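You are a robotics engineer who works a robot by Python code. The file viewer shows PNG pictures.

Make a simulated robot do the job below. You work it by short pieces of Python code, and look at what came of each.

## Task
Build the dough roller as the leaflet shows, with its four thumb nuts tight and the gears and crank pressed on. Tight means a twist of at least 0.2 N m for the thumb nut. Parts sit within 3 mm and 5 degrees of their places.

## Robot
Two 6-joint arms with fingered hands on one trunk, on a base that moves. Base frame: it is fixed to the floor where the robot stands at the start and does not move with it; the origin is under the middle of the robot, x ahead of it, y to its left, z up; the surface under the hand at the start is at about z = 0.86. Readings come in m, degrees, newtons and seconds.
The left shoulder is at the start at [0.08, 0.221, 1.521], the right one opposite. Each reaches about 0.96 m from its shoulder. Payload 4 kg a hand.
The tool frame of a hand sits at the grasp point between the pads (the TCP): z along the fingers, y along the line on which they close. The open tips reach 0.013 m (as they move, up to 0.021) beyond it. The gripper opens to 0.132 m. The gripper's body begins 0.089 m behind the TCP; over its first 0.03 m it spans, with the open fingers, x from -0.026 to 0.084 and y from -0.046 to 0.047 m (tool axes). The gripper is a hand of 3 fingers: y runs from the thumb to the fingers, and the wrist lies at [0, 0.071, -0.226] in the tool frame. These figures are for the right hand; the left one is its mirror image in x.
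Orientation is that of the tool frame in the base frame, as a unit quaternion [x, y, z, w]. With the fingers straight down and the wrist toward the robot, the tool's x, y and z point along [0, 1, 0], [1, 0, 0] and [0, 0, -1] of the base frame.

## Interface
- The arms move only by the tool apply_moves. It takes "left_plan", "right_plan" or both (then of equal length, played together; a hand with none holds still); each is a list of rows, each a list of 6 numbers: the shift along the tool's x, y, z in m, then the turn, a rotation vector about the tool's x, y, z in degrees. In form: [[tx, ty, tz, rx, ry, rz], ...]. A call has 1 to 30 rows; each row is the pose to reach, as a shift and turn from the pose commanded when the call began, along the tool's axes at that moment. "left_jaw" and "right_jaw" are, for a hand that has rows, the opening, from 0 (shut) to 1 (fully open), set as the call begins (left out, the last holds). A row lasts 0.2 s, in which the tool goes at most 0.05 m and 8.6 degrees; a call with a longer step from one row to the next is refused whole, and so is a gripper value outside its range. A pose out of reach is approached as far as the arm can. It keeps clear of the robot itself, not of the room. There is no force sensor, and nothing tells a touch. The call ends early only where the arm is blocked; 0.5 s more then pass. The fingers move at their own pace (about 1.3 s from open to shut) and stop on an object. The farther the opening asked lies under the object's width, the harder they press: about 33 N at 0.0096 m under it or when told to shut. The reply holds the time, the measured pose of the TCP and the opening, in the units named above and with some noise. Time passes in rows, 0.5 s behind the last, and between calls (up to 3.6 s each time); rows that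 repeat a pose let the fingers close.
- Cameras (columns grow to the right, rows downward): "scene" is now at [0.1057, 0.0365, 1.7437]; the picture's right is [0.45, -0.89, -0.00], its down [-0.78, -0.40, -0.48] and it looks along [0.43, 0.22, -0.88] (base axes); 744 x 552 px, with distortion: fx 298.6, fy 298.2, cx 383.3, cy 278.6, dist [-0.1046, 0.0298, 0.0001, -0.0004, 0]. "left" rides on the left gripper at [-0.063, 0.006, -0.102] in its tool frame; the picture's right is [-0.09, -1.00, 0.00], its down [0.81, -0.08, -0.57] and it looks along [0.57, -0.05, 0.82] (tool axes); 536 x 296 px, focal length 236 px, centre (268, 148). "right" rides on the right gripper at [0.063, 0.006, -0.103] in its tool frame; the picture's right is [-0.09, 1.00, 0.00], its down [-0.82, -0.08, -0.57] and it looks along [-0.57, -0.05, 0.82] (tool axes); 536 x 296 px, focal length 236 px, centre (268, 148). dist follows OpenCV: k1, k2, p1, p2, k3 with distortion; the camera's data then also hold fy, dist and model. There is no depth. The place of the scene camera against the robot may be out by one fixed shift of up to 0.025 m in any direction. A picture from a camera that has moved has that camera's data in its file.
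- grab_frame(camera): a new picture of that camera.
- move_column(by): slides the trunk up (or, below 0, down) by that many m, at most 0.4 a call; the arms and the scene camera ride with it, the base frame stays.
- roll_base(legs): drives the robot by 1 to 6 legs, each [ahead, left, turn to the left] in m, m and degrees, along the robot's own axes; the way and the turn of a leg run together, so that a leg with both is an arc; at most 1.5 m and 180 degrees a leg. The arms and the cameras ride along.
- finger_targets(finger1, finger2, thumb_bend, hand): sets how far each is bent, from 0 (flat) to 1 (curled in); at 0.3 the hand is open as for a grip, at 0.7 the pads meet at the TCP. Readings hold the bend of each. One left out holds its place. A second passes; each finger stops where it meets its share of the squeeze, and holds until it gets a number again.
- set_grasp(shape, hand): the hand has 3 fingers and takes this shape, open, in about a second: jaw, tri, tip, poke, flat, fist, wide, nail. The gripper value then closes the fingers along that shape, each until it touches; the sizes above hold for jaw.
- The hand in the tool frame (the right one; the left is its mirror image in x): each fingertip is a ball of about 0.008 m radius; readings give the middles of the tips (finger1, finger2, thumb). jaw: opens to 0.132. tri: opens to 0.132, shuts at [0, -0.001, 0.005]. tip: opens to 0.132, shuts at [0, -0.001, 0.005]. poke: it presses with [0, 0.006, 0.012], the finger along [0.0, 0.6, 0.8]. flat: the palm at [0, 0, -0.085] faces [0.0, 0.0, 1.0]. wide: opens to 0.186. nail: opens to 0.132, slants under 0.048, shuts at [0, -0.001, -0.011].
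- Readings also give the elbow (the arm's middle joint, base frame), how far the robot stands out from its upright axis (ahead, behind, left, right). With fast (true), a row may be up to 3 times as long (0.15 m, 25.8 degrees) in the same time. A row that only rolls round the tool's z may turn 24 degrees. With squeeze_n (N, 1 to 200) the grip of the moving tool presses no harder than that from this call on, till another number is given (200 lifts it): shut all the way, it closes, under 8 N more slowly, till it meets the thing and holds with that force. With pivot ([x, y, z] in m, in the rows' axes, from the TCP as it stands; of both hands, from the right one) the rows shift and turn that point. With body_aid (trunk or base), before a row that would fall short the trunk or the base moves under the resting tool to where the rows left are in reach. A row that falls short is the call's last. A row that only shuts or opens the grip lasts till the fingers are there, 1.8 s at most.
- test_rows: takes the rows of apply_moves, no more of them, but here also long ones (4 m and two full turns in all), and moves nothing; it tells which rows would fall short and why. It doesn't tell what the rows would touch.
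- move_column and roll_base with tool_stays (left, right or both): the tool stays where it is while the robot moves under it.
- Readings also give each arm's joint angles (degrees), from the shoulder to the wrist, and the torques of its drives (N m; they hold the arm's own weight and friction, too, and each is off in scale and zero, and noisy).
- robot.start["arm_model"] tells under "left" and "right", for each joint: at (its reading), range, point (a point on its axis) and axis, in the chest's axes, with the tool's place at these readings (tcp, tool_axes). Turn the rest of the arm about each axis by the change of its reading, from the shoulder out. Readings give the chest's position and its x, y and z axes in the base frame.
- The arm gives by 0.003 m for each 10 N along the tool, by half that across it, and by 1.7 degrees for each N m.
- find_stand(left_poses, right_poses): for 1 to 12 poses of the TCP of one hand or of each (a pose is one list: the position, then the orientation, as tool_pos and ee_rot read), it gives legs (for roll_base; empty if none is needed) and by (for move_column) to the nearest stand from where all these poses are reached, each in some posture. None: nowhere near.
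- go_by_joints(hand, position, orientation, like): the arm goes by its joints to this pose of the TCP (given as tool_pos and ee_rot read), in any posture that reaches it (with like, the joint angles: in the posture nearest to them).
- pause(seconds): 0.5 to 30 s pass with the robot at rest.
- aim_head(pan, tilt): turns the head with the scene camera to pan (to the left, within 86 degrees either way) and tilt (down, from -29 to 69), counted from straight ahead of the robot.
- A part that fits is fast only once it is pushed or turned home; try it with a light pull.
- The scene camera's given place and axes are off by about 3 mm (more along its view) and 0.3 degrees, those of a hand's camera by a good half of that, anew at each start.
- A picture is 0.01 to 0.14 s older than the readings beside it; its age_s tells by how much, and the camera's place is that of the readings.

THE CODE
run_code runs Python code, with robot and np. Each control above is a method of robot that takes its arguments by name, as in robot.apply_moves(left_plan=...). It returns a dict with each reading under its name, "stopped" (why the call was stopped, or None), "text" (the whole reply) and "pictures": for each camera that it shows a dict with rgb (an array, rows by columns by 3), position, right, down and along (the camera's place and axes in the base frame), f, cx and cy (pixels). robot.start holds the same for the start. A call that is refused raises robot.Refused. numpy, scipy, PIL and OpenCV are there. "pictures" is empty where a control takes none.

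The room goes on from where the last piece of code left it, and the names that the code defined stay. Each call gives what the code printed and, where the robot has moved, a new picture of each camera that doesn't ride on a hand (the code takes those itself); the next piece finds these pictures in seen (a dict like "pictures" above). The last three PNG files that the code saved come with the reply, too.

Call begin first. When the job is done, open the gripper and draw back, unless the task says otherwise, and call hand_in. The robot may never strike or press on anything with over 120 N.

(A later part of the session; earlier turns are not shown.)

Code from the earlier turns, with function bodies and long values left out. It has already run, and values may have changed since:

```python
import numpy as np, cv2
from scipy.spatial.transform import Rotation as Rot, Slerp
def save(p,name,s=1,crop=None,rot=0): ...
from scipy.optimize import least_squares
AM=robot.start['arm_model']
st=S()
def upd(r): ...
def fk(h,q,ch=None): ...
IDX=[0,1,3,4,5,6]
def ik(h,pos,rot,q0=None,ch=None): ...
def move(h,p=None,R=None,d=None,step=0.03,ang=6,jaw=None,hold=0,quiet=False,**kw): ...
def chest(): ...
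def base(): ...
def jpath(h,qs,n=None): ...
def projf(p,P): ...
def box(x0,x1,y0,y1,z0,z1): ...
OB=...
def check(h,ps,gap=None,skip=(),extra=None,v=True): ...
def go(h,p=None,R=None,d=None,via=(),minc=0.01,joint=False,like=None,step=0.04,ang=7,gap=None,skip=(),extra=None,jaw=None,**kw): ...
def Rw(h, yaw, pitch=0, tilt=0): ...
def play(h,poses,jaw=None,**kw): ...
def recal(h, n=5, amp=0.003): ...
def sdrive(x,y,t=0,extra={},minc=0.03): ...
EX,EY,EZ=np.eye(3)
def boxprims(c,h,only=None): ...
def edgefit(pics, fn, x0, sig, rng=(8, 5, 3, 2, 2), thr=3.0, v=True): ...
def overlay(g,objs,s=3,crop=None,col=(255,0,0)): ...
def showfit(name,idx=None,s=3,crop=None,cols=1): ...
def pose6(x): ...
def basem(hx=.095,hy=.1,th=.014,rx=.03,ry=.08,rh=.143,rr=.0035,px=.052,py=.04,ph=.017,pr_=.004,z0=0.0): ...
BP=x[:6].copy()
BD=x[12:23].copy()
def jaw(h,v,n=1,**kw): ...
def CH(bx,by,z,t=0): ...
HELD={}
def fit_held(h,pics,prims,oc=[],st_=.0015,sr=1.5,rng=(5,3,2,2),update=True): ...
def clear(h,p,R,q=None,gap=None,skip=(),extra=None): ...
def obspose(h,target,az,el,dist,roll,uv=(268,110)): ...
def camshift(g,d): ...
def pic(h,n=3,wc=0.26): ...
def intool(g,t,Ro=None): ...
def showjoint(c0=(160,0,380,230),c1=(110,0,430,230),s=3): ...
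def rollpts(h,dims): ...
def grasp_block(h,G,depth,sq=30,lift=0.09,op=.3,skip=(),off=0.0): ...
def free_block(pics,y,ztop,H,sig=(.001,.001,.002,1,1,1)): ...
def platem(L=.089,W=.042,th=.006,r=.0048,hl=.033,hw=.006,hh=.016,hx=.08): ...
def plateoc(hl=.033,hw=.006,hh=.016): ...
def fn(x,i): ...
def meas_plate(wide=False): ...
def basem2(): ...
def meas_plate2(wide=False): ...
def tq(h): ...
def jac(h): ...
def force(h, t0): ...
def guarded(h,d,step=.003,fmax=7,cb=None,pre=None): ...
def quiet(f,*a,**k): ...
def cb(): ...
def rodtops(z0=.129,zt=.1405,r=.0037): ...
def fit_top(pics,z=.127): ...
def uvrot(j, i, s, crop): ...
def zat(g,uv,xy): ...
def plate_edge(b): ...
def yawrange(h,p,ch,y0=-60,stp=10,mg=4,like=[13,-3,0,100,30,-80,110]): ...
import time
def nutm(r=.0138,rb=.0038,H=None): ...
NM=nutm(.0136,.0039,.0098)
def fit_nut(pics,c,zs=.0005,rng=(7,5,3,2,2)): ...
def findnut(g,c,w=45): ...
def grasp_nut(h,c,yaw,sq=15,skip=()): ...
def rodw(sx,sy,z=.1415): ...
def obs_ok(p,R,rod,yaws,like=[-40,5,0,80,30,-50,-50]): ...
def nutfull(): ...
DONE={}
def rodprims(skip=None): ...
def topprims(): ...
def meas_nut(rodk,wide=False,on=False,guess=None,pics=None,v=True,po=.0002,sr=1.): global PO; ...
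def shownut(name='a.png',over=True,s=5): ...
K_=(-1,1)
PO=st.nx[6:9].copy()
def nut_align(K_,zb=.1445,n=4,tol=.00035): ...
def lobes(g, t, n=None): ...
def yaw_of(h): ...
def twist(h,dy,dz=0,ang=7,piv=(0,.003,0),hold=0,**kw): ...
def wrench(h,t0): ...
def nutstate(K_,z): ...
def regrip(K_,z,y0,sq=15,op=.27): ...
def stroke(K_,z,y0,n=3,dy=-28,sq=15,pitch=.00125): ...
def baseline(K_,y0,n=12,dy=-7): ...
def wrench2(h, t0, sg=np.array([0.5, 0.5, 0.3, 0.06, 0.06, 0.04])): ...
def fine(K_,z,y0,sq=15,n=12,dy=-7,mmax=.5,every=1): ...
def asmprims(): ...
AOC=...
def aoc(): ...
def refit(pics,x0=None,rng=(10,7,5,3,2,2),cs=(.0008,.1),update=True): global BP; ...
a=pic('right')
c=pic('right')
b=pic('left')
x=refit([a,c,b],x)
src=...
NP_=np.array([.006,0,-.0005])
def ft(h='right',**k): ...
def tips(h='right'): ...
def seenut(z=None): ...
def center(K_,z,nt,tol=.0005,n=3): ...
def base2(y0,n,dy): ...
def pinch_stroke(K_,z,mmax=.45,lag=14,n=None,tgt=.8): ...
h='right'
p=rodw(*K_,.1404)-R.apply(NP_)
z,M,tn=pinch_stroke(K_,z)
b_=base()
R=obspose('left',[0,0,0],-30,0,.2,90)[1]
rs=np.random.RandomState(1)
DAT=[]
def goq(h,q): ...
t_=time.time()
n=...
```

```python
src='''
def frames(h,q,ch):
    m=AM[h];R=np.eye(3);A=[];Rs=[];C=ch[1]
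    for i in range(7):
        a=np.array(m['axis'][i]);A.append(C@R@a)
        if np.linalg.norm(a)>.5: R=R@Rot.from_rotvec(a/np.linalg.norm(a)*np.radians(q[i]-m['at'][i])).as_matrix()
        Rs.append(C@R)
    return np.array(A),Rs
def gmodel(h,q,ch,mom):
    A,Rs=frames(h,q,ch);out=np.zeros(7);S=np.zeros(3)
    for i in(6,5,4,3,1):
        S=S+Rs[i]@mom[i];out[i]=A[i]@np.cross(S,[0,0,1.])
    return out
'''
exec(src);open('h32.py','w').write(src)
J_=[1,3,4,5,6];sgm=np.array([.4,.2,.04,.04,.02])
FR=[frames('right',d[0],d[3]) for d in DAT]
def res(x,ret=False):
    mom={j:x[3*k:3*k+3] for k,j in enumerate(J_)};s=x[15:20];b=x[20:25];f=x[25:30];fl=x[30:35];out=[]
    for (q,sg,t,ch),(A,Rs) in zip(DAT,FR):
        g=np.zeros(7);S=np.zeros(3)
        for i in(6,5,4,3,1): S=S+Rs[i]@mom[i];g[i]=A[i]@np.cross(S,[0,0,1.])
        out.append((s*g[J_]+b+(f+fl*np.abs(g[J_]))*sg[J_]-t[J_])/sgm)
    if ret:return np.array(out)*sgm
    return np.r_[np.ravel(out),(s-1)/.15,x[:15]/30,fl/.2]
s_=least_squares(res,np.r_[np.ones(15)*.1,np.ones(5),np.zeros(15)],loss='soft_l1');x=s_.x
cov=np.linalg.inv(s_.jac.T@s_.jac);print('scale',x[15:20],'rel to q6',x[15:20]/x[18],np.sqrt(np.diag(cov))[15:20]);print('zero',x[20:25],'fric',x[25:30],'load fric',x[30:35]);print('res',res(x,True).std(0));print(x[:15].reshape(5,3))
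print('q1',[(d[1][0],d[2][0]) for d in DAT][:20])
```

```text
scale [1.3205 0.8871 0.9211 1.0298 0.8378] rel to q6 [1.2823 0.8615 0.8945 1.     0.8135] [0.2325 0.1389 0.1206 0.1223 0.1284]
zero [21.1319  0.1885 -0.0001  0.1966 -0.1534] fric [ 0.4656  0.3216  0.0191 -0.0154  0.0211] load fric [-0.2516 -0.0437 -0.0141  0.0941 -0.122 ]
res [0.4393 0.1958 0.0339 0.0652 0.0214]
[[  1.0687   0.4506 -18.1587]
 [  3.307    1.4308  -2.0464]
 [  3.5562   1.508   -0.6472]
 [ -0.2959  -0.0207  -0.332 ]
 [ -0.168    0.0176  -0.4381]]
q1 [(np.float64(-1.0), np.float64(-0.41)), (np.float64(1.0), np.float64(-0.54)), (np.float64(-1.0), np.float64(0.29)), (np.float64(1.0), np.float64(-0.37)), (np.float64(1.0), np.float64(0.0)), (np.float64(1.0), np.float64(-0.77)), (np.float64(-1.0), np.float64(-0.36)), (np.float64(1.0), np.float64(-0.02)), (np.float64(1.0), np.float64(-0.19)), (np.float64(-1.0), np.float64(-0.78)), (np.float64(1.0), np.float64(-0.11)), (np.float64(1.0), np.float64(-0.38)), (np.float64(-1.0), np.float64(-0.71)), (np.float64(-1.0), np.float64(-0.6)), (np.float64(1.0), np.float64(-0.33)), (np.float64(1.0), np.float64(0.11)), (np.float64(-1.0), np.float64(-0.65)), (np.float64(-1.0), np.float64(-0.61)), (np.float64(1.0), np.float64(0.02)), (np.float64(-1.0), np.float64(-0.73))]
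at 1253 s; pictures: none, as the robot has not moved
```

```python
src='''
def grip_stroke(K_,z,mmax=.45,lag=14,n=None,op=.095,nt=(0,.003,-.0008),sq=200,dz=0,fmax=9):
    h='right';y0,dy,B=st.tb;nt=np.array(nt)
    jaw(h,.27);twist(h,y0-yaw_of(h),ang=10,piv=st.nt);z=center(K_,z,nt,n=3,tol=.0004)
    it,ph,c,g=seenut(z);jaw(h,.16,squeeze_n=sq);jaw(h,op,n=2);print('tips',tips());turned=0;M=[]
    if dz: move(h,d=[0,0,dz],quiet=True)
    for i in range(n or len(B)):
        twist(h,dy,ang=4,piv=st.nt);w=wrench2(h,B[i]);w1=wrench(h,B[i]);it,p2,c,g=seenut(z)
        turned+=(p2-ph+13)%20-13;ph=p2;M.append(w[5]);T_=np.array(tips())
        print('  hand %4d nut %6.1f  Mz %.2f (%.2f) F'%(dy*(i+1),turned,w[5],w1[5]),w[:3].round(1),w[3:5].round(2),'nut',(it*1e3).round(1),'y',T_[:,1],'z',T_[:,2])
        if w[5]>mmax or dy*(i+1)-turned<-lag or np.hypot(*w[:2])>fmax or np.linalg.norm((it-st.nt)[:2])>.0035: break
    z,it,lb=nutstate(K_,z);return z,M,turned
def over_nut(K_,yaw,nt=(0,.003,-.0008),z=.1404):
    h='right';nt=np.array(nt);R=Rw(h,yaw);p=rodw(*K_,z)-R.apply(nt);st.nt=nt
    go(h,p+[0,0,.03],R,jaw=.3,gap=.04,skip=('rods',))
    go(h,p+[0,0,.011],R,step=.01,skip=('rods',));z=center(K_,z,nt+[0,0,.008],n=1);return center(K_,z,nt)
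def left_watch(K_,az=-35,el=3,dist=.22):
    p,R=obspose('left',rodw(*K_),az,el,dist,90,uv=(268,60))
    far=np.linalg.norm(st.cmd['left'][0]-p)>.15
    go('left',p,R,via=[(p+[-.02,.05,.08],R)] if far else []);recal('left',3)
'''
open('h33.py','w').write(src);exec(src)
R=Rw(h,-20,10);go(h,rodw(*K_,.26),R,joint=True,like=[4,7,0,110,40,-100,115]);recal(h,3)
left_watch(K_)
z=over_nut(K_,-10);jaw(h,.27);base2(-10,10,-4)
z,M,tn=grip_stroke(K_,z);shownut('b.png',False)
```

```text
check right 38 clear (0.098, 'rods', 9, 36) ikerr 0.0 maxstep 7 lim 17 q [  3.   3.   0. 119.  35. -98. 117.]
right pos [ 0.4002 -0.1622  1.135 ] err mm [ 0.9 -0.3 -0. ] deg [0.1 0.2 0.1] gap 0.0398 q [2.8, 2.9, 0.0, 119.9, 35.5, -98.2, 117.0]
recal right 6 [ 0.49 -0.45 -0.26] [-0.01  0.24  0.07]
check left 12 clear (0.053, 'drip', 18, 11) ikerr 0.0 maxstep 7 lim 9 q [-16.  -5.   0.  85.  45. -55. -75.]
left pos [ 0.3686 -0.0545  1.0215] err mm [-0.1  0.4  0.8] deg [-0.  -0.3  0.1] gap 0.1316 q [-16.0, -6.2, 0.0, 85.9, 44.9, -54.6, -74.7]
recal left 6 [-0.39  0.23  0.9 ] [ 0.04 -0.15  0.17]
check right 3 clear (0.039, 'other', 22, 2) ikerr 0.0 maxstep 7 lim 16 q [  4.   6.   0. 100.  40. -99. 106.]
right pos [ 0.3999 -0.1595  1.0452] err mm [ 0.3 -0.6  0.6] deg [ 0.4  0.  -0.2] gap 0.0398 q [4.2, 5.8, 0.0, 101.0, 40.7, -98.9, 105.4]
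check right 2 clear (0.04, 'other', 22, 0) ikerr 0.0 maxstep 2 lim 17 q [  4.   6.   0.  98.  40. -96. 104.]
right pos [ 0.3999 -0.1585  1.0253] err mm [ 0.3  0.4 -0.3] deg [ 0.4  0.  -0.2] gap 0.0398 q [4.3, 5.3, 0.0, 98.4, 40.4, -96.6, 103.3]
yaw -10 top [ -0.91   0.02 140.44] in tool [-1.6  3.3 10.8] lobes (18.0, -3.6, 0.2) gap 0.0398
yaw -10 top [ -0.81   0.1  140.43] in tool [0.7 3.2 7.1] lobes (18.0, -3.6, 0.2) gap 0.0398
yaw -10 top [ -1.     0.01 140.48] in tool [-0.9  2.9  0.7] lobes (18.0, -3.2, 0.2) gap 0.0398
yaw -10 top [ -0.82   0.09 140.44] in tool [ 0.3  3.3 -0.7] lobes (18.0, -3.4, 0.21) gap 0.0399
yaw -10 top [ -0.84  -0.05 140.33] in tool [ 1.8  2.6 -1.3] lobes (18.0, -3.6, 0.2) gap 0.0367
yaw -10 top [ -0.85  -0.14 140.37] in tool [-1.4  3.5 -1.6] lobes (18.0, -3.3, 0.23) gap 0.0366
yaw -10 top [ -0.71  -0.12 140.45] in tool [ 0.6  3.  -0.8] lobes (18.0, -3.0, 0.21) gap 0.0365
tips [[12.0, 16.1, 4.0], [-12.3, 16.8, 4.4], [0.3, -16.3, 2.0]]
  hand   -4 nut   -0.2  Mz 0.05 (0.20) F [ 2.7 -0.7 -4.6] [0.04 0.04] nut [-0.5  3.1 -2.4] y [ 16.1  16.8 -16.3] z [4.  4.4 2. ]
  hand   -8 nut   -0.1  Mz 0.09 (0.22) F [ 3.5 -0.8 -5.4] [0.04 0.03] nut [-0.6  3.  -2.1] y [ 16.1  16.8 -16.3] z [4.  4.4 2. ]
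  hand  -12 nut   -1.2  Mz 0.12 (0.24) F [ 2.8 -0.7 -4.5] [0.04 0.02] nut [-0.4  2.9 -1.6] y [ 16.1  16.8 -16.3] z [4.  4.4 2. ]
  hand  -16 nut   -1.8  Mz 0.27 (0.36) F [ 1.  -1.2 -4.1] [0.05 0.01] nut [-0.8  3.  -1.5] y [ 16.1  17.1 -16.3] z [4. 5. 2.]
yaw -26 top [ -0.53  -0.11 140.68] in tool [-1.3  2.9 -0.8] lobes (18.0, -4.6, 0.19) gap 0.0226
at 1292 s; pictures: scene, b.png
```

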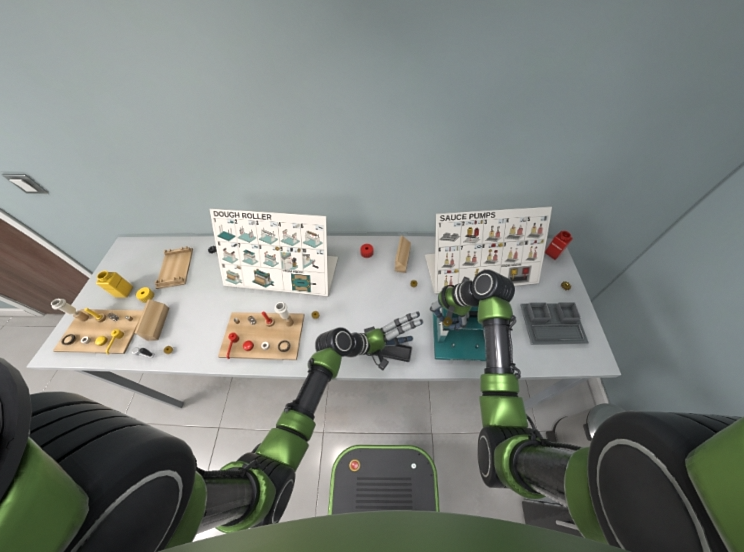

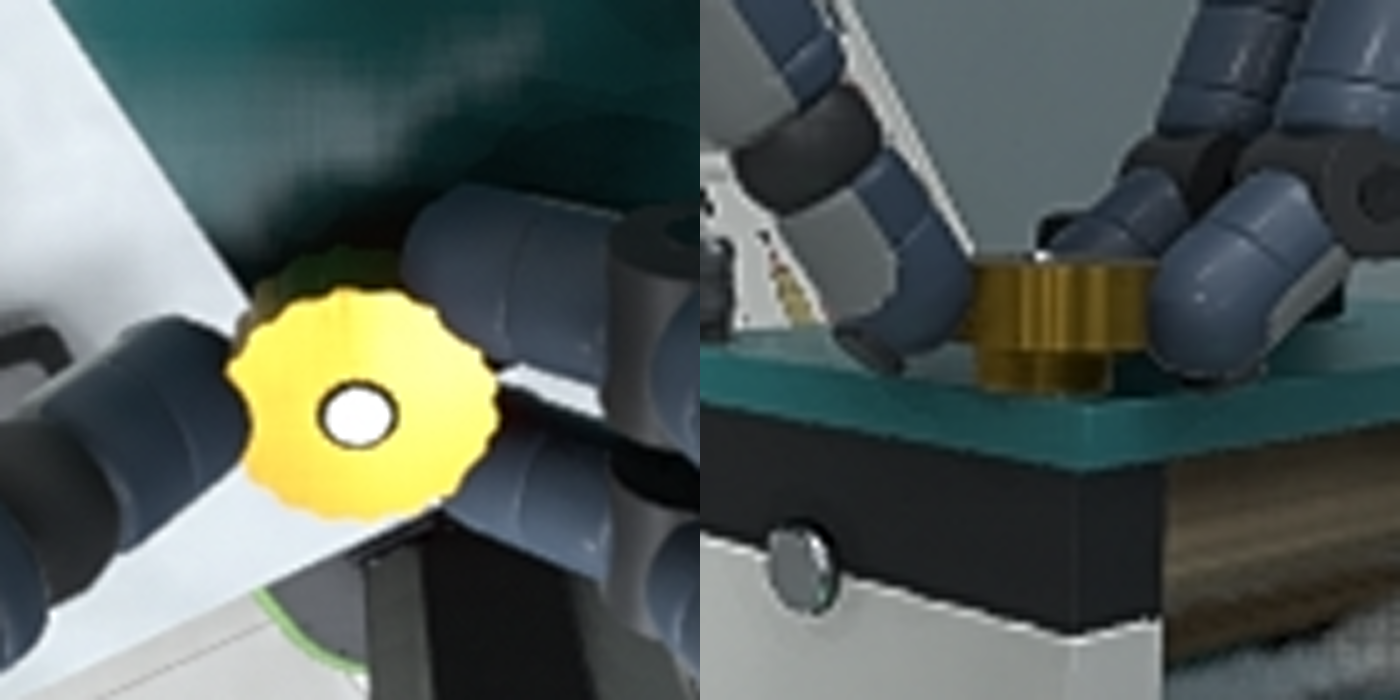

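```python
def cont(i0,i1,mmax=.45,fmax=9):
    y0,dy,B=st.tb;it,ph,c,g=seenut(z);turned=0
    for i in range(i0,i1):
        twist(h,dy,ang=4,piv=st.nt);w=wrench2(h,B[i]);w1=wrench(h,B[i]);it,p2,c,g=seenut(z)
        turned+=(p2-ph+13)%20-13;ph=p2;T_=np.array(tips())
        print('  hand %4d nut %6.1f  Mz %.2f (%.2f) F'%(dy*(i+1),turned,w[5],w1[5]),w[:3].round(1),w[3:5].round(2),'nut',(it*1e3).round(1),'y',T_[:,1],'z',T_[:,2],'x',T_[:,0])
        if w[5]>mmax or np.hypot(*w[:2])>fmax or np.linalg.norm((it-st.nt)[:2])>.0035: break
cont(4,10);z,it,lb=nutstate(K_,z);shownut('b.png',False)
```

```text
hand  -20 nut    0.6  Mz 0.26 (0.18) F [ 1.9 -0.4 -2.8] [ 0.02 -0.05] nut [-0.6  2.9 -1.4] y [ 16.1  17.1 -16.3] z [4. 5. 2.] x [ 12.  -11.4   0.3]
  hand  -24 nut    1.4  Mz 0.00 (-0.07) F [ 4.4 -1.1 -2.9] [ 0.03 -0.05] nut [-1.6  3.1 -1.5] y [ 15.2  18.4 -16.3] z [3.5 5.2 2. ] x [ 11.6 -11.8   0.3]
  hand  -28 nut    0.6  Mz -0.01 (0.14) F [ 5.5 -2.8 -3.1] [-0.    0.06] nut [-2.8  2.9 -1.3] y [ 14.5  18.4 -16.3] z [4.9 5.2 2. ] x [ 12.2 -11.8   0.3]
  hand  -32 nut   -0.4  Mz 0.06 (0.31) F [ 5.7 -2.7 -2.8] [0.05 0.07] nut [-2.9  2.7 -1.3] y [ 13.2  18.4 -16.3] z [4.  5.2 2. ] x [ 12.2 -11.8   0.3]
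  hand  -36 nut    0.6  Mz 0.09 (0.35) F [ 6.5 -3.  -3.2] [0.06 0.07] nut [-3.2  2.3 -1.3] y [ 11.6  18.4 -16.3] z [4.  5.2 2. ] x [ 11.5 -11.8   0.3]
  hand  -40 nut    1.6  Mz 0.12 (0.29) F [ 5.6 -4.5 -4.1] [0.01 0.07] nut [-3.2  2.8 -1.9] y [ 11.6  19.9 -16.3] z [4.  5.1 2. ] x [ 11.5 -12.4   0.3]
yaw -50 top [ -1.01   0.08 140.5 ] in tool [-3.2  2.8 -1.9] lobes (18.0, -2.9, 0.16) gap 0.0216
at 1296 s; pictures: scene, b.png
```

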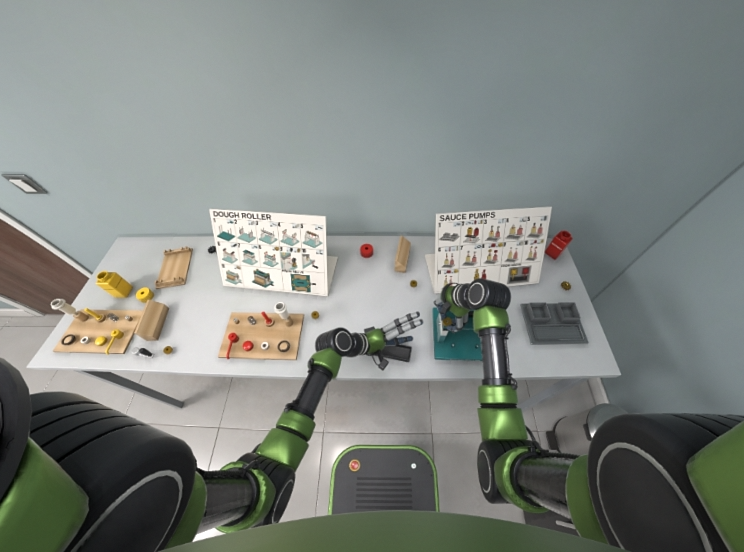

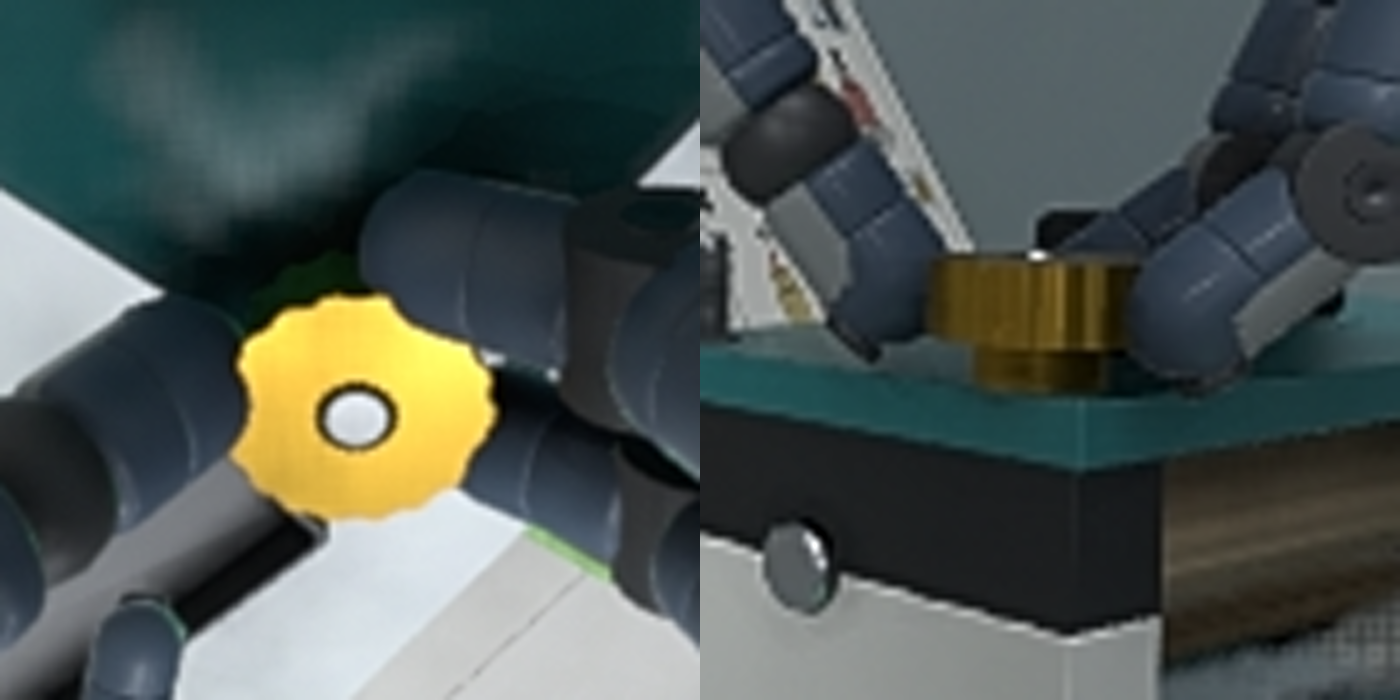

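```python
jaw(h,.27);twist(h,-20-yaw_of(h),ang=10,piv=st.nt);z=center(K_,z,np.array([0,.003,.002]),tol=.0004)
move(h,d=[0,0,.001],quiet=True);move(h,d=[0,0,-.001],hold=1,quiet=True);t0=tq(h)
print(seenut(z)[0]*1e3)
jaw(h,0,squeeze_n=30);jaw(h,0);print(tips(),st.r['right_finger_gap'],st.r['right_bend'],wrench2(h,t0).round(2),seenut(z)[0]*1e3)
for i in range(16):
    move(h,d=[0,0,-.001],hold=1,quiet=True);w=wrench2(h,t0);it=seenut(z)[0];T_=np.array(tips())
    print(i+1,w.round(2),(it*1e3).round(1),'y',T_[:,1],'z',T_[:,2],st.r['right_finger_gap'])
    if w[2]>32 or it[2]<-.0035 or np.hypot(*w[:2])>10:break
z,it,lb=nutstate(K_,z);shownut('b.png',False)
move(h,d=[0,0,.001*i],step=.003,quiet=True);jaw(h,.27)
```

```text
yaw -20 top [ -0.83   0.05 140.33] in tool [-0.8  2.6 -0.2] lobes (18.0, -4.0, 0.19) gap 0.0361
yaw -20 top [ -0.79   0.   140.41] in tool [0.7 3.1 1.7] lobes (18.0, -4.0, 0.19) gap 0.0361
yaw -20 top [ -0.77  -0.03 140.39] in tool [-0.1  3.3  2.2] lobes (18.0, -3.6, 0.16) gap 0.0361
[-0.3194  2.7763  2.6341]
[[12.6, 17.1, 4.8], [-12.3, 17.7, 4.2], [-0.5, -16.4, 3.2]] 0.0201 [0.65, 0.65, 0.65] [ 1.37  1.32 -3.89  0.03 -0.01 -0.03] [0.0675 3.3685 0.2593]
1 [ 3.05  1.03 -2.78  0.03  0.08 -0.05] [0.1 3.3 0.3] y [ 17.1  17.7 -16.4] z [4.8 4.2 3.2] 0.0201
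2 [ 3.09  0.52  0.28  0.01  0.01 -0.09] [ 0.3  3.4 -0.1] y [ 17.1  17.7 -16.4] z [4.8 4.2 3.2] 0.0198
3 [ 2.09  0.14  2.52  0.02  0.13 -0.02] [ 0.3  3.4 -0.5] y [ 17.1  17.7 -16.4] z [4.8 4.2 3.2] 0.0198
4 [ 0.6  -0.31  4.82 -0.    0.03 -0.04] [ 0.2  3.4 -0.7] y [ 17.1  17.7 -16.4] z [4.8 4.2 3.2] 0.0198
5 [-0.7  -0.73  7.23  0.    0.03  0.01] [ 0.4  3.6 -1.4] y [ 17.1  17.7 -16.4] z [4.8 4.2 3.2] 0.02
6 [-0.55 -0.58  6.78  0.    0.07  0.01] [ 0.4  3.6 -1.5] y [ 17.1  17.7 -16.4] z [4.8 4.2 3.2] 0.02
7 [ 1.09 -0.98  9.16 -0.01  0.17 -0.01] [ 0.6  3.5 -1.7] y [ 17.1  17.7 -16.4] z [4.8 4.2 3.2] 0.02
8 [-0.51 -1.45 12.17 -0.02  0.13  0.01] [ 0.5  3.6 -1.9] y [ 17.1  17.7 -16.4] z [4.8 4.2 3.2] 0.02
9 [-0.17 -1.9  14.28 -0.03  0.12  0.  ] [ 0.6  3.5 -2.3] y [ 17.1  17.7 -16.4] z [4.8 4.2 3.2] 0.0201
10 [-0.22 -2.26 16.7  -0.04  0.19 -0.  ] [ 0.7  3.5 -2.8] y [ 17.1  17.7 -16.4] z [4.8 4.2 3.2] 0.0201
11 [ 0.14 -2.14 17.85 -0.03  0.16 -0.  ] [ 0.9  3.6 -3.4] y [ 17.1  17.7 -16.4] z [4.8 4.2 3.2] 0.0201
12 [-0.22 -2.19 18.45 -0.    0.14  0.02] [ 0.8  3.7 -3.3] y [ 17.1  17.7 -15.3] z [4.8 4.2 2.9] 0.02
13 [-0.3  -2.54 20.45 -0.02  0.18  0.  ] [ 1.1  4.  -4. ] y [ 17.1  17.7 -15. ] z [4.8 4.2 2.2] 0.02
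yaw -20 top [ -0.91  -0.05 140.37] in tool [-0.5  3.6 -1.6] lobes (18.0, -3.7, 0.19) gap 0.02
at 1312 s; pictures: scene, b.png
```

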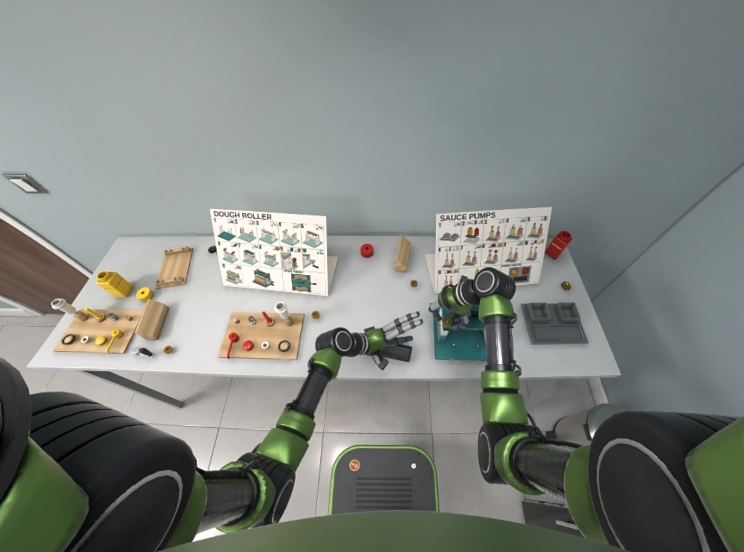

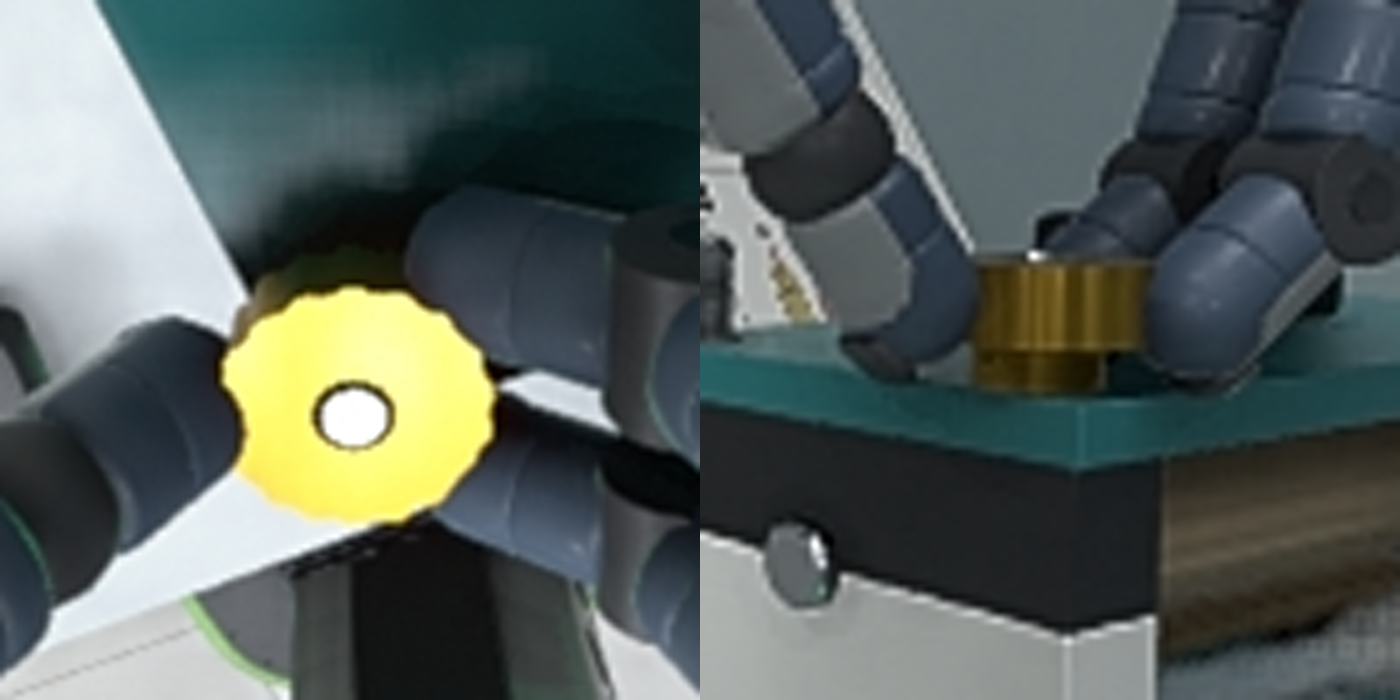

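```python
z=center(K_,z,np.array([0,.003,0.]),tol=.0004);base2(-20,7,-4)
for k in range(2):
    z,M,tn=grip_stroke(K_,z,op=.04,nt=(0,.003,0.),lag=30,dz=-.001)
shownut('b.png',False)
```

```text
yaw -20 top [ -0.96   0.03 140.42] in tool [-0.8  3.3  1.6] lobes (18.0, -3.7, 0.17) gap 0.0357
yaw -20 top [ -0.82   0.13 140.38] in tool [0.  2.7 0.1] lobes (18.0, -3.8, 0.18) gap 0.0357
yaw -20 top [ -0.92   0.06 140.35] in tool [1.  2.2 0.1] lobes (18.0, -3.2, 0.19) gap 0.036
yaw -20 top [ -0.8    0.04 140.35] in tool [ 0.2  3.4 -0.6] lobes (18.0, -3.7, 0.17) gap 0.036
yaw -20 top [ -0.82  -0.   140.43] in tool [-0.1  3.2 -0.4] lobes (18.0, -3.9, 0.2) gap 0.036
tips [[12.0, 17.2, 4.8], [-11.7, 16.3, 6.0], [0.4, -16.3, 1.7]]
  hand   -4 nut    0.6  Mz 0.12 (0.18) F [ 0.5  0.2 -2. ] [-0.06  0.05] nut [ 0.2  3.  -0.9] y [ 16.   17.5 -16.3] z [5.2 4.7 1.7]
  hand   -8 nut   -0.7  Mz 0.26 (0.45) F [-0.1  0.6 -1.9] [-0.02  0.08] nut [ 0.2  3.  -0.7] y [ 16.   17.5 -16.3] z [5.2 4.7 1.7]
  hand  -12 nut   -1.7  Mz 0.34 (0.40) F [-0.9  0.4 -0.8] [-0.04  0.05] nut [ 0.8  3.2 -1. ] y [ 16.1  15.4 -16.3] z [5.1 5.6 1.7]
  hand  -16 nut   -0.5  Mz 0.28 (0.33) F [-1.6 -0.5  1.7] [-0.02  0.04] nut [-0.2  3.3 -0.8] y [ 16.1  15.4 -16.2] z [4.8 5.6 3. ]
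  hand  -20 nut   -0.5  Mz 0.02 (0.10) F [ 1.4 -1.5  0.1] [0.01 0.03] nut [-1.5  2.9 -0.8] y [ 14.9  17.2 -16.2] z [4.  5.4 3. ]
  hand  -24 nut   -1.3  Mz 0.01 (-0.09) F [ 2.6 -2.3 -0.8] [-0.04 -0.02] nut [-2.2  2.4 -0.8] y [ 14.2  17.2 -16.2] z [5.  5.4 3. ]
  hand  -28 nut   -0.2  Mz 0.14 (0.39) F [ 3.5 -3.7 -1.4] [0.06 0.07] nut [-2.4  2.6 -1.3] y [ 12.5  18.1 -16.2] z [4.7 5.2 3. ]
yaw -48 top [ -0.6    0.35 140.55] in tool [-3.5  2.3  0.3] lobes (18.0, -5.2, 0.14) gap 0.0196
yaw -20 top [ -0.92   0.01 140.48] in tool [-0.8  3.1 -0.6] lobes (18.0, -4.2, 0.19) gap 0.0368
yaw -20 top [ -0.79   0.09 140.47] in tool [ 0.1  2.5 -0.1] lobes (18.0, -4.1, 0.18) gap 0.0368
yaw -20 top [ -0.74   0.08 140.43] in tool [0.5 3.1 0.2] lobes (18.0, -4.3, 0.18) gap 0.0368
tips [[12.0, 18.7, 3.3], [-12.2, 15.9, 4.6], [0.8, -16.0, 1.9]]
  hand   -4 nut    1.4  Mz 0.16 (0.33) F [-2.3  0.1 -1.8] [0.02 0.06] nut [ 0.7  3.1 -0.9] y [ 17.3  15.5 -16. ] z [4.4 5.5 1.9]
  hand   -8 nut    0.1  Mz 0.27 (0.35) F [-3.8  0.2 -0.5] [-0.02  0.04] nut [ 1.2  3.2 -1.2] y [ 17.3  15.8 -16. ] z [4.4 3.9 1.9]
  hand  -12 nut   -1.5  Mz 0.33 (0.24) F [-3.4 -0.2 -1. ] [-0.   -0.04] nut [ 1.2  3.3 -1.2] y [ 17.3  14.6 -16. ] z [4.4 4.2 1.9]
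  hand  -16 nut   -1.7  Mz 0.44 (0.40) F [-3.2 -0.2 -0.2] [-0.02 -0.01] nut [ 1.   3.5 -1. ] y [ 17.3  16.2 -16. ] z [4.4 3.5 1.9]
  hand  -20 nut    0.3  Mz 0.11 (0.16) F [-1.2 -1.7  1.4] [0.01 0.02] nut [-0.3  3.7 -1.3] y [ 16.   17.7 -16. ] z [4.1 4.5 1.9]
  hand  -24 nut   -0.8  Mz 0.09 (0.03) F [ 1.8 -2.2 -0. ] [ 0.02 -0.05] nut [-1.1  3.1 -1.1] y [ 14.4  17.7 -16. ] z [3.6 4.5 1.9]
  hand  -28 nut   -0.9  Mz 0.18 (0.42) F [ 3.4 -2.9  0.5] [0.04 0.08] nut [-1.6  2.7 -1.7] y [ 15.   17.7 -16. ] z [2.9 4.5 1.9]
yaw -48 top [ -0.59   0.38 140.57] in tool [-2.6  2.4 -0.2] lobes (18.0, -4.7, 0.1) gap 0.0226
at 1339 s; pictures: scene, b.png
```

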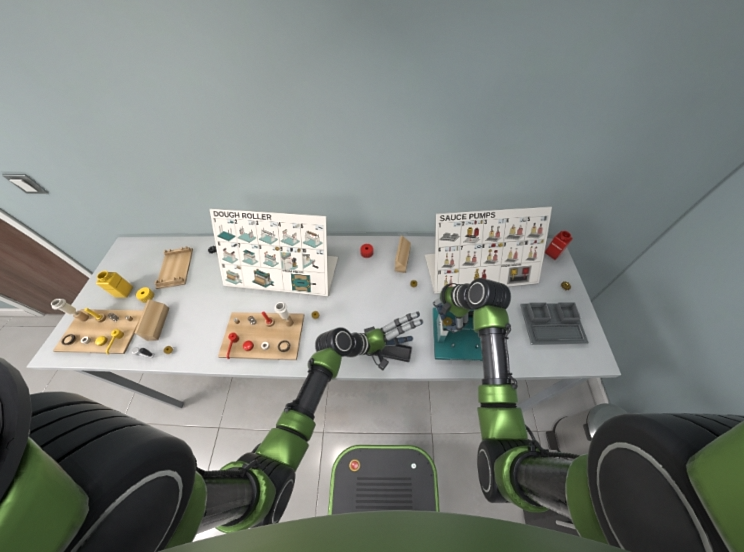

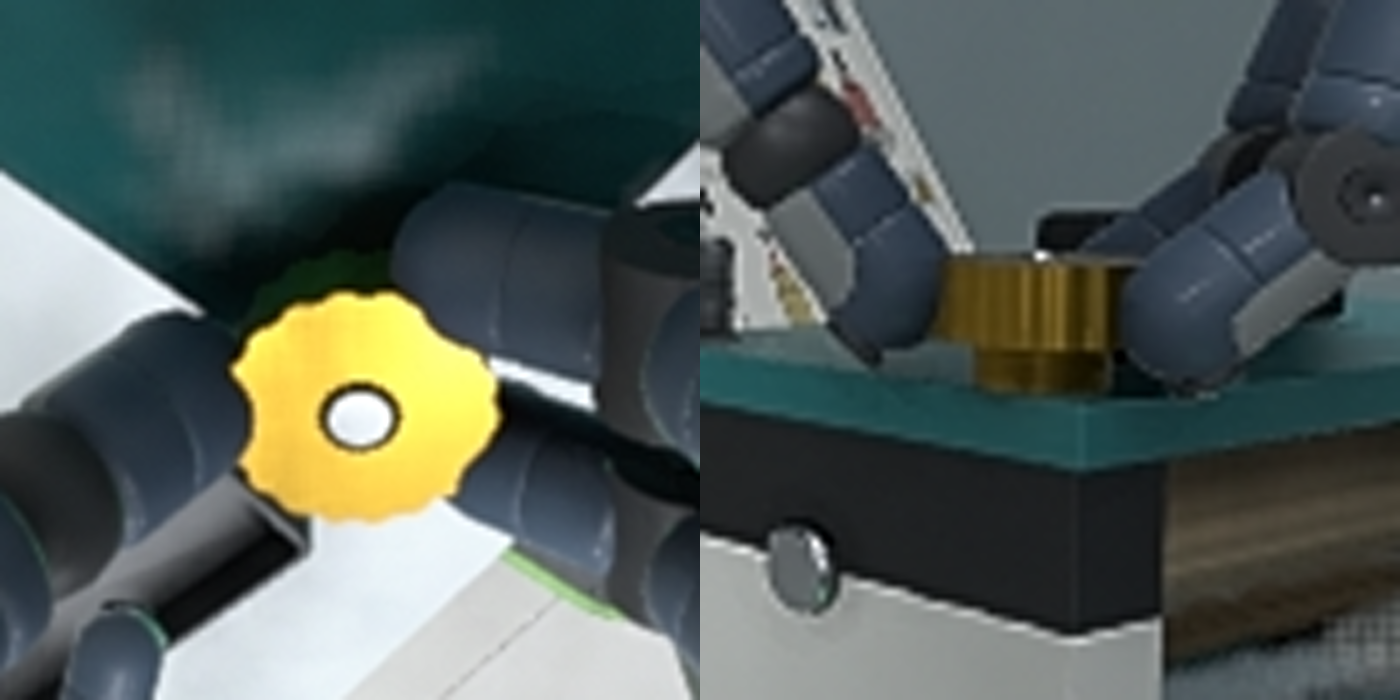

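```python
jaw(h,.3);move(h,d=[0,0,.03],step=.01,quiet=True);move(h,d=[0,0,.05])
def left_away():
    b_=base();R=obspose('left',[0,0,0],-30,0,.2,90)[1]
    go('left',[b_[0]+0.50,b_[1]+0.24,1.17],R,via=[(st.cmd['left'][0]+[-.015,.03,.04],st.cmd['left'][1])],minc=.005)
left_away()
OB['rods']=box(.378,.474,-.340,-.145,.86,1.02)
for c in([.627,-.083],[.49,.27],[.342,.769]):
    print(c)
    for cz in(1.578,1.5,1.42):
        for yaw in(-10,-40,-70):
            p=np.r_[c,.876];R=Rw(h,yaw);ch=CH(base()[0],base()[1],cz);q,e=ik(h,p,R,[0,20,0,70,35,-70,110],ch)
            if e<1:print('  ',cz,yaw,q.round(0),clear(h,p+[0,0,.002],R,None,.04,skip=('table',)))
```

```text
right pos [ 0.4003 -0.1591  1.0936] err mm [-0.2  1.   0.6] deg [-0.1 -0.1 -0.3] gap 0.0397 q [1.2, 1.6, 0.0, 114.4, 25.9, -84.6, 142.2]
check left 10 clear (0.074, 'drip', 18, 0) ikerr 0.0 maxstep 7 lim 13 q [  34.    2.    0.  101.   51. -102.  -91.]
left pos [0.3909 0.2605 1.1709] err mm [-0.6 -0.9  0.9] deg [0.2 0.2 0.2] gap 0.1316 q [34.7, 1.1, 0.0, 101.8, 51.2, -102.6, -90.3]
[0.627, -0.083]
   1.5 -70 [ -9.  46.   0.  21.  15. -29. 159.] (-0.013, 'leaf2', 29)
   1.42 -10 [ -4.  57.   0.  14.  43. -67.  88.] (0.011, 'leaf2', 4)
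   1.42 -40 [ -6.  41.   0.  44.  31. -59. 126.] (0.003, 'leaf2', 29)
   1.42 -70 [ -9.  37.   0.  52.   9. -50. 166.] (-0.013, 'leaf2', 29)
[0.49, 0.27]
   1.42 -10 [-38.  58.   0.  12.  38. -45. 117.] (-0.013, 'rboard', 22)
   1.42 -40 [-41.  47.   0.  35.   8. -42. 167.] (-0.004, 'rboard', 21)
[0.342, 0.769]
at 1345 s; pictures: scene
```

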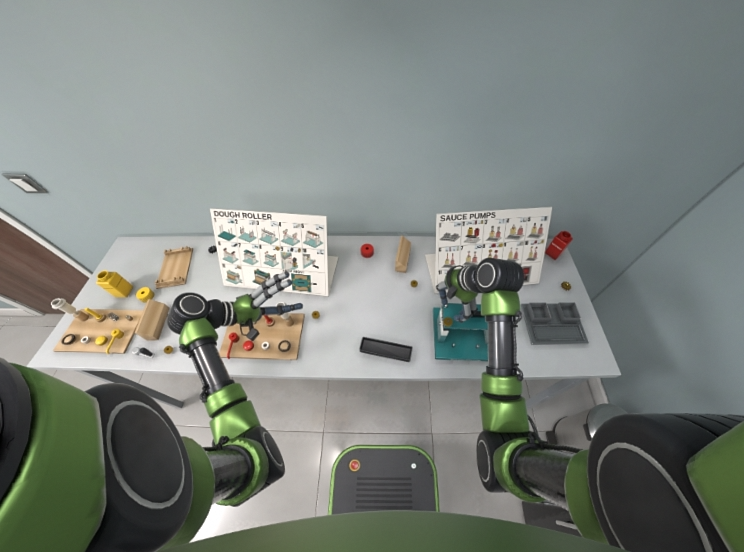

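```python
def best_stand(h,p,yaws,xs,ys,zs=(1.578,),gap=.04,skip=('table',),top=5,like=[0,20,0,70,35,-70,110],lift=.1):
    rg=np.array(AM[h]['range']);out=[];b_=base()
    for bx in xs:
      for by in ys:
        for cz in zs:
          ch=CH(bx,by,cz)
          for yaw in yaws:
            R=Rw(h,yaw);q,e=ik(h,p,R,like,ch)
            if e>1 or q[3]<40 or q[1]<-15:continue
            q2,e2=ik(h,p+[0,0,lift],R,q,ch);mg=min(np.minimum(k-rg[:,0],rg[:,1]-k)[IDX].min() for k in(q,q2))
            if e2>1 or mg<8: continue
            pts=fk(h,q,ch)[2];A=np.array([np.r_[R.inv().apply(pts[3]+(pts[5]-pts[3])*t-p),r] for t,r in zip(np.linspace(0,1,7),[.08,.065,.06,.05,.05,.055,.07])])
            c=clear(h,p,R,None,gap,skip,A);out.append((c,round(bx,2),round(by,2),cz,yaw,q.round(0).astype(int).tolist()))
    out.sort(key=lambda o:(-min(o[0][0],.035),abs(o[2]-b_[1])+abs(o[1]-b_[0])))
    for o in out[:top]:print(o)
best_stand(h,np.r_[.627,-.083,.876],(0,-30,-60,-90),(0,.06,.12),(.02,.15,.3))
best_stand(h,np.r_[.49,.27,.876],(10,-20,-50,-80,-110),(-.1,-.02),(.3,.45,.6,.75))
best_stand(h,np.r_[.342,.769,.876],(10,-20,-50,-80,-110),(-.25,-.18),(.8,.95,1.1))
```

```text
((0.012, 'leaf2', 30), 0.06, 0.02, 1.578, -30, [-7, 15, 0, 60, 39, -55, 110])
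((0.012, 'leaf2', 30), 0.12, 0.02, 1.578, -30, [-8, 5, 0, 73, 37, -57, 114])
((0.012, 'leaf2', 30), 0.06, 0.15, 1.578, -30, [9, 16, 0, 59, 41, -65, 96])
((0.012, 'leaf2', 30), 0.12, 0.15, 1.578, -30, [11, 5, 0, 73, 41, -69, 97])
((0.012, 'leaf2', 30), 0.06, 0.3, 1.578, -30, [26, 26, 0, 43, 42, -72, 79])
((0.002, 'rpump', 31), -0.1, 0.3, 1.578, -50, [-18, 20, 0, 53, 24, -37, 143])
((0.002, 'rpump', 31), -0.02, 0.3, 1.578, -50, [-21, 6, 0, 72, 18, -41, 151])
((0.002, 'rpump', 31), -0.1, 0.45, 1.578, -50, [0, 15, 0, 59, 34, -48, 122])
((0.002, 'rpump', 31), -0.02, 0.45, 1.578, -50, [1, 1, 0, 77, 32, -51, 125])
((0.002, 'rpump', 31), -0.1, 0.6, 1.578, -50, [19, 20, 0, 52, 41, -57, 103])
((0.043, 'ramp1', 23), -0.18, 0.8, 1.578, 10, [-15, 18, 0, 55, 42, -74, 83])
((0.054, 'ramp1', 23), -0.25, 0.8, 1.578, -110, [-26, 24, 0, 47, 141, 47, 67])
((0.043, 'ramp1', 23), -0.18, 0.95, 1.578, 10, [4, 15, 0, 60, 39, -87, 70])
((0.03, 'ramp1', 22), -0.18, 1.1, 1.578, -80, [18, 4, 0, 74, 25, -45, 139])
((0.03, 'ramp1', 22), -0.25, 1.1, 1.578, -80, [15, 16, 0, 59, 25, -40, 140])
at 1345 s; pictures: none, as the robot has not moved
```

```python
go(h,[.40,-.10,1.13],Rw(h,-20,10))
sdrive(.05,.10)
go(h,[.60,-.03,1.02],Rw(h,-15,5));recal(h,3);a=pic(h)
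go(h,[.56,-.05,1.0],Rw(h,-40,15));b=pic(h)
def drawbox(g,name,im,s):
    c,hs,R=OB[name]
    for p in boxprims([0,0,0],hs):
        X=c+R.apply(p[1]+np.outer(np.linspace(0,1,40),p[2]-p[1]));X=X[(X-g['position'])@g['along']>.02]
        if len(X)>1: cv2.polylines(im,[np.clip((projf(g,X)+.5)*s,-1e4,1e4).astype(np.int32)],False,(255,0,255),1)
def showob(gs,names,name='a.png',s=2):
    ims=[]
    for g in gs:
        im=cv2.resize(g['rgb'],None,fx=s,fy=s,interpolation=cv2.INTER_CUBIC)
        for n in names:drawbox(g,n,im,s)
        ims.append(im)
    save(np.vstack(ims),name)
showob([a,b],['leaf2','ramp2'])
N2=fit_nut([a,b],findnut(a,np.array([.627,-.083,.875])));print(N2)
for yaw in(10,0,-10,-15,-20,-30):
    R=Rw(h,yaw);q,e=ik(h,N2,R);print(yaw,round(e,1),q.round(0),clear(h,N2,R,q,.04,('table',)))
```

```text
check right 5 clear (0.066, 'rods', 9, 0) ikerr 0.0 maxstep 4 lim 23 q [ -7.   3.   0. 118.  31. -92. 123.]
right pos [ 0.4004 -0.0973  1.1305] err mm [0.4 2.7 0.5] deg [-0.  -0.1 -0.3] gap 0.0397 q [-7.4, 2.7, 0.0, 119.2, 30.4, -92.3, 123.5]
drive clear (0.079, 'rpump', 18, 'left')
base [0.0504 0.0962 0.1   ]
check right 3 clear (0.096, 'leaf2', 2, 2) ikerr 0.0 maxstep 9 lim 26 q [ -4.   8.   0.  94.  36. -84. 109.]
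right pos [ 0.5996 -0.0295  1.0204] err mm [-0.4  0.5  0.4] deg [ 0.2 -0.4 -0.1] gap 0.0397 q [-3.4, 7.5, 0.0, 94.6, 36.4, -83.9, 108.6]
recal right 6 [-0.3  -2.06 -0.38] [ 0.15 -0.33  0.  ]
check right 4 clear (0.072, 'rods', 4, 3) ikerr 0.0 maxstep 7 lim 37 q [ -9.  -5.   0. 104.  18. -61. 130.]
right pos [ 0.5592 -0.0517  1.0008] err mm [-0.8 -1.7  0.8] deg [-0.1  0.2  0.3] gap 0.0397 q [-8.8, -6.1, 0.0, 105.6, 18.5, -61.2, 129.9]
[ 0.6283 -0.0835  0.8744]
10 0.0 [  4.  29.   0.  38.  39. -81.  65.] (-0.005, 'leaf2', 41)
0 0.0 [  4.  25.   0.  44.  41. -77.  74.] (0.005, 'leaf2', 41)
-10 0.0 [  4.  22.   0.  49.  42. -72.  82.] (0.011, 'leaf2', 4)
-15 0.0 [  4.  21.   0.  51.  42. -69.  87.] (0.01, 'leaf2', 4)
-20 0.0 [  4.  20.   0.  53.  42. -66.  91.] (0.01, 'leaf2', 4)
-30 0.0 [  3.  17.   0.  57.  41. -60. 100.] (0.011, 'leaf2', 30)
at 1354 s; pictures: scene, a.png
```

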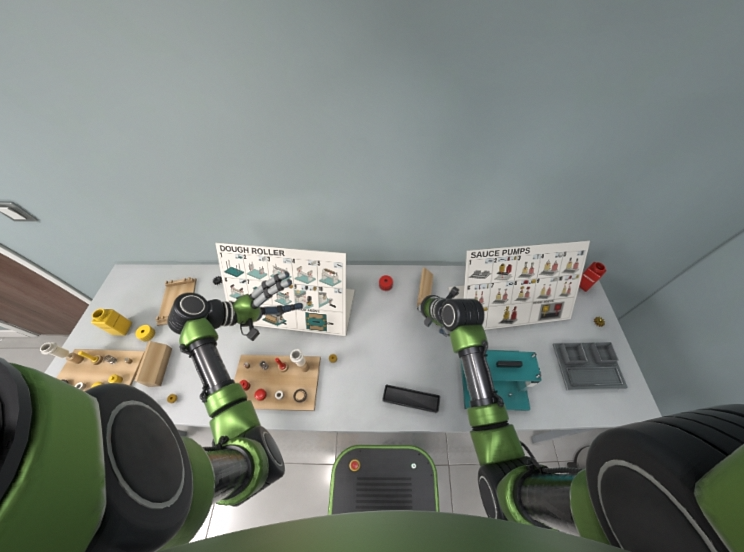

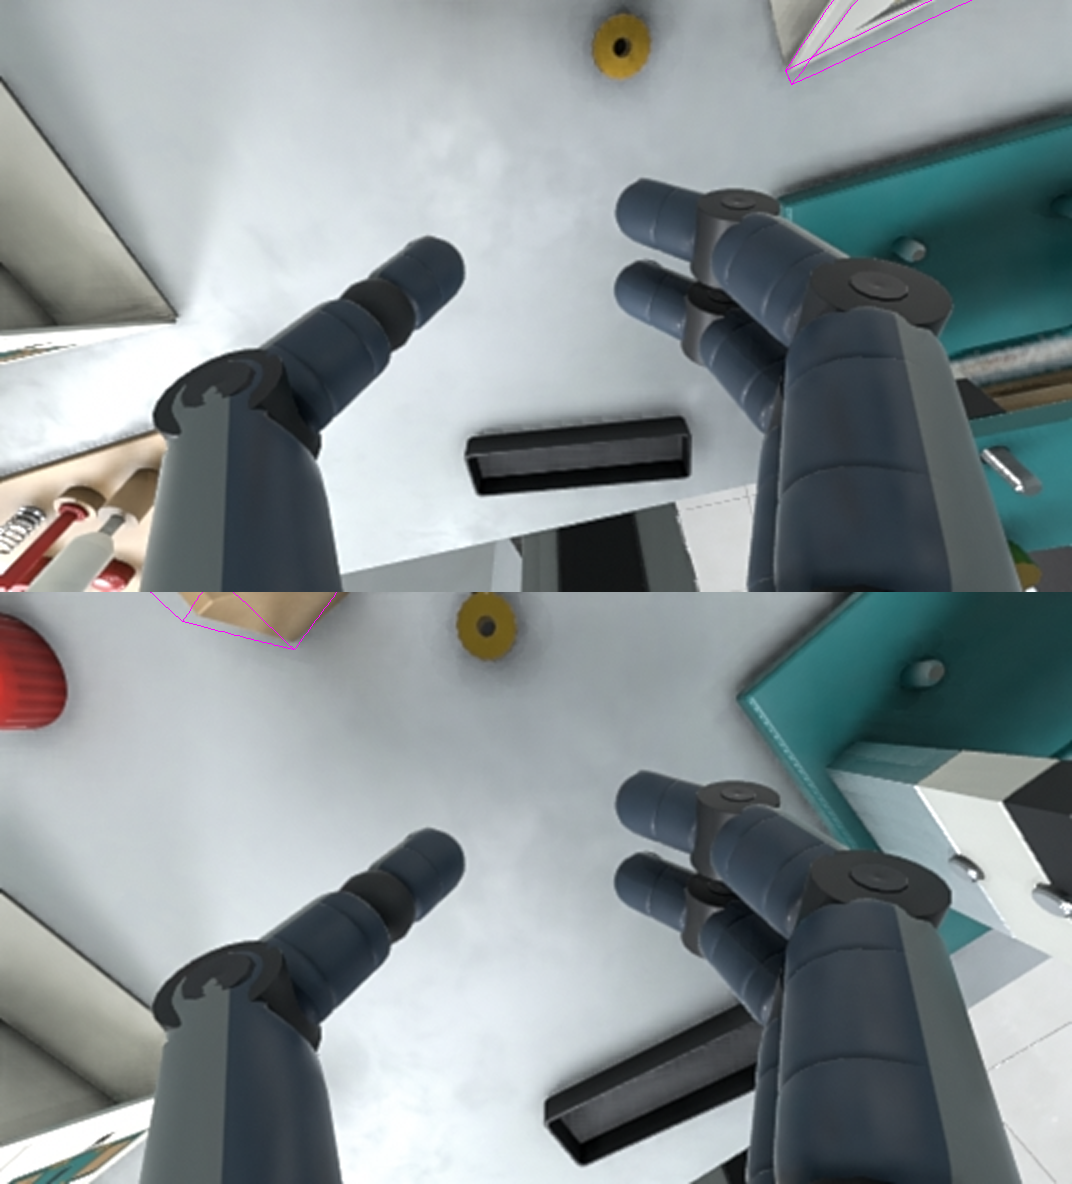

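```python
src='''
NT=np.array([0,.0028,.0012])
def grasp_nut(h,c,yaw,sq=15,skip=(),minc=.006,R=None,lift=.05):
    R=Rw(h,yaw,0) if R is None else R;c=np.array(c,float);c[2]=.875
    go(h,c+[0,0,.045],R,jaw=.29,gap=.04,skip=skip,minc=minc);a=pic(h);c=fit_nut([a],findnut(a,c));print('nut',c)
    go(h,c-R.apply(NT)+[0,0,.017],R,step=.015,minc=minc,skip=skip);a=pic(h);c=fit_nut([a],c)
    d=intool(a,c)-NT;print('off',(d*1e3).round(1));d=R.apply(d);d[2]=-.0115
    move(h,d=d,step=.006,hold=1,quiet=True);a=pic(h);c=fit_nut([a],c)
    d=intool(a,c)-NT;print('off',(d*1e3).round(1));assert np.linalg.norm(d[:2])<.004 and .003<d[2]<.008
    move(h,d=R.apply(d),step=.003,hold=1)
    a=pic(h);c=fit_nut([a],c);d=intool(a,c)-NT;print('final in tool',(intool(a,c)*1e3).round(1));im=overlay(*st.fit['fn'](c,0),5,(200,80,340,200))
    if abs(d[0])>.0007: move(h,d=R.apply([d[0]*.7,0,0]),hold=1,quiet=True)
    jaw(h,.06,n=2,squeeze_n=sq);print('gap',st.r[h+'_finger_gap'],tips(h))
    HELD[h]=(NT.copy(),R.inv())
    move(h,d=[0,0,.016],step=.008,quiet=True);move(h,d=[0,0,lift],step=.02);b=pic(h)
    fit_held(h,[b],NM,sr=[2,2,0],rng=(5,3,2,2));print(HELD[h][0],st.r[h+'_finger_gap'],tips(h))
    save(np.hstack([im,overlay(*st.fit['fn'](st.fit['x'],0),5,(200,80,340,200))]),'a.png')
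'''
open('h34.py','w').write(src);exec(src)
go(h,N2+[-.03,.01,.09],Rw(h,-22))
grasp_nut(h,N2,-22,lift=.02)
```

```text
check right 4 clear (0.037, 'leaf2', 29, 3) ikerr 0.0 maxstep 7 lim 36 q [  2.  10.   0.  82.  38. -79. 107.]
right pos [ 0.5981 -0.0749  0.966 ] err mm [-0.2 -1.4  1.6] deg [-0.1  0.2 -0. ] gap 0.0397 q [2.6, 8.9, 0.0, 84.0, 37.9, -80.0, 107.1]
check right 2 clear (0.014, 'leaf2', 4, 1) ikerr 0.0 maxstep 9 lim 39 q [  3.  16.   0.  67.  40. -72. 100.]
right pos [ 0.6282 -0.084   0.9212] err mm [-0.1 -0.6  1.2] deg [-0.1  0.2 -0. ] gap 0.0397 q [3.5, 15.3, 0.0, 68.0, 39.4, -73.0, 100.1]
nut [ 0.628  -0.0825  0.8754]
check right 2 clear (0.013, 'leaf2', 4, 0) ikerr 0.0 maxstep 5 lim 45 q [  3.  18.   0.  59.  41. -68.  96.]
right pos [ 0.629  -0.0797  0.8958] err mm [0.  0.2 2.2] deg [-0.1  0.2 -0. ] gap 0.0397 q [3.1, 16.7, 0.0, 61.5, 40.6, -68.8, 97.0]
off [ 0.2  0.  17.8]
off [ 0.8 -0.6  6.4]
right pos [ 0.6298 -0.08    0.8775] err mm [-0.4 -0.2  1.7] deg [-0.1  0.2 -0. ] gap 0.0397 q [3.1, 18.1, 0.0, 56.2, 41.6, -65.8, 94.2]
final in tool [-0.5  2.8  0.9]
gap 0.0207 [[11.9, 18.2, 4.9], [-11.4, 17.8, 5.4], [0.3, -15.6, 3.5]]
right pos [ 0.6281 -0.0805  0.9128] err mm [-2.1 -0.7  1. ] deg [-0.1  0.  -0.1] gap 0.0207 q [3.1, 15.6, 0.0, 66.1, 39.7, -71.4, 99.5]
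fit n 43 median px 0.31 inl 0.93
held change mm [-0.82  0.46 -0.25] deg [ 1.08 -0.12  0.  ] sd [0.39 0.14 0.68 1.31 0.83 0.  ]
[-0.0008  0.0033  0.001 ] 0.0207 [[11.9, 18.2, 4.9], [-11.4, 17.8, 5.4], [0.3, -15.6, 3.5]]
at 1364 s; pictures: scene, a.png
```

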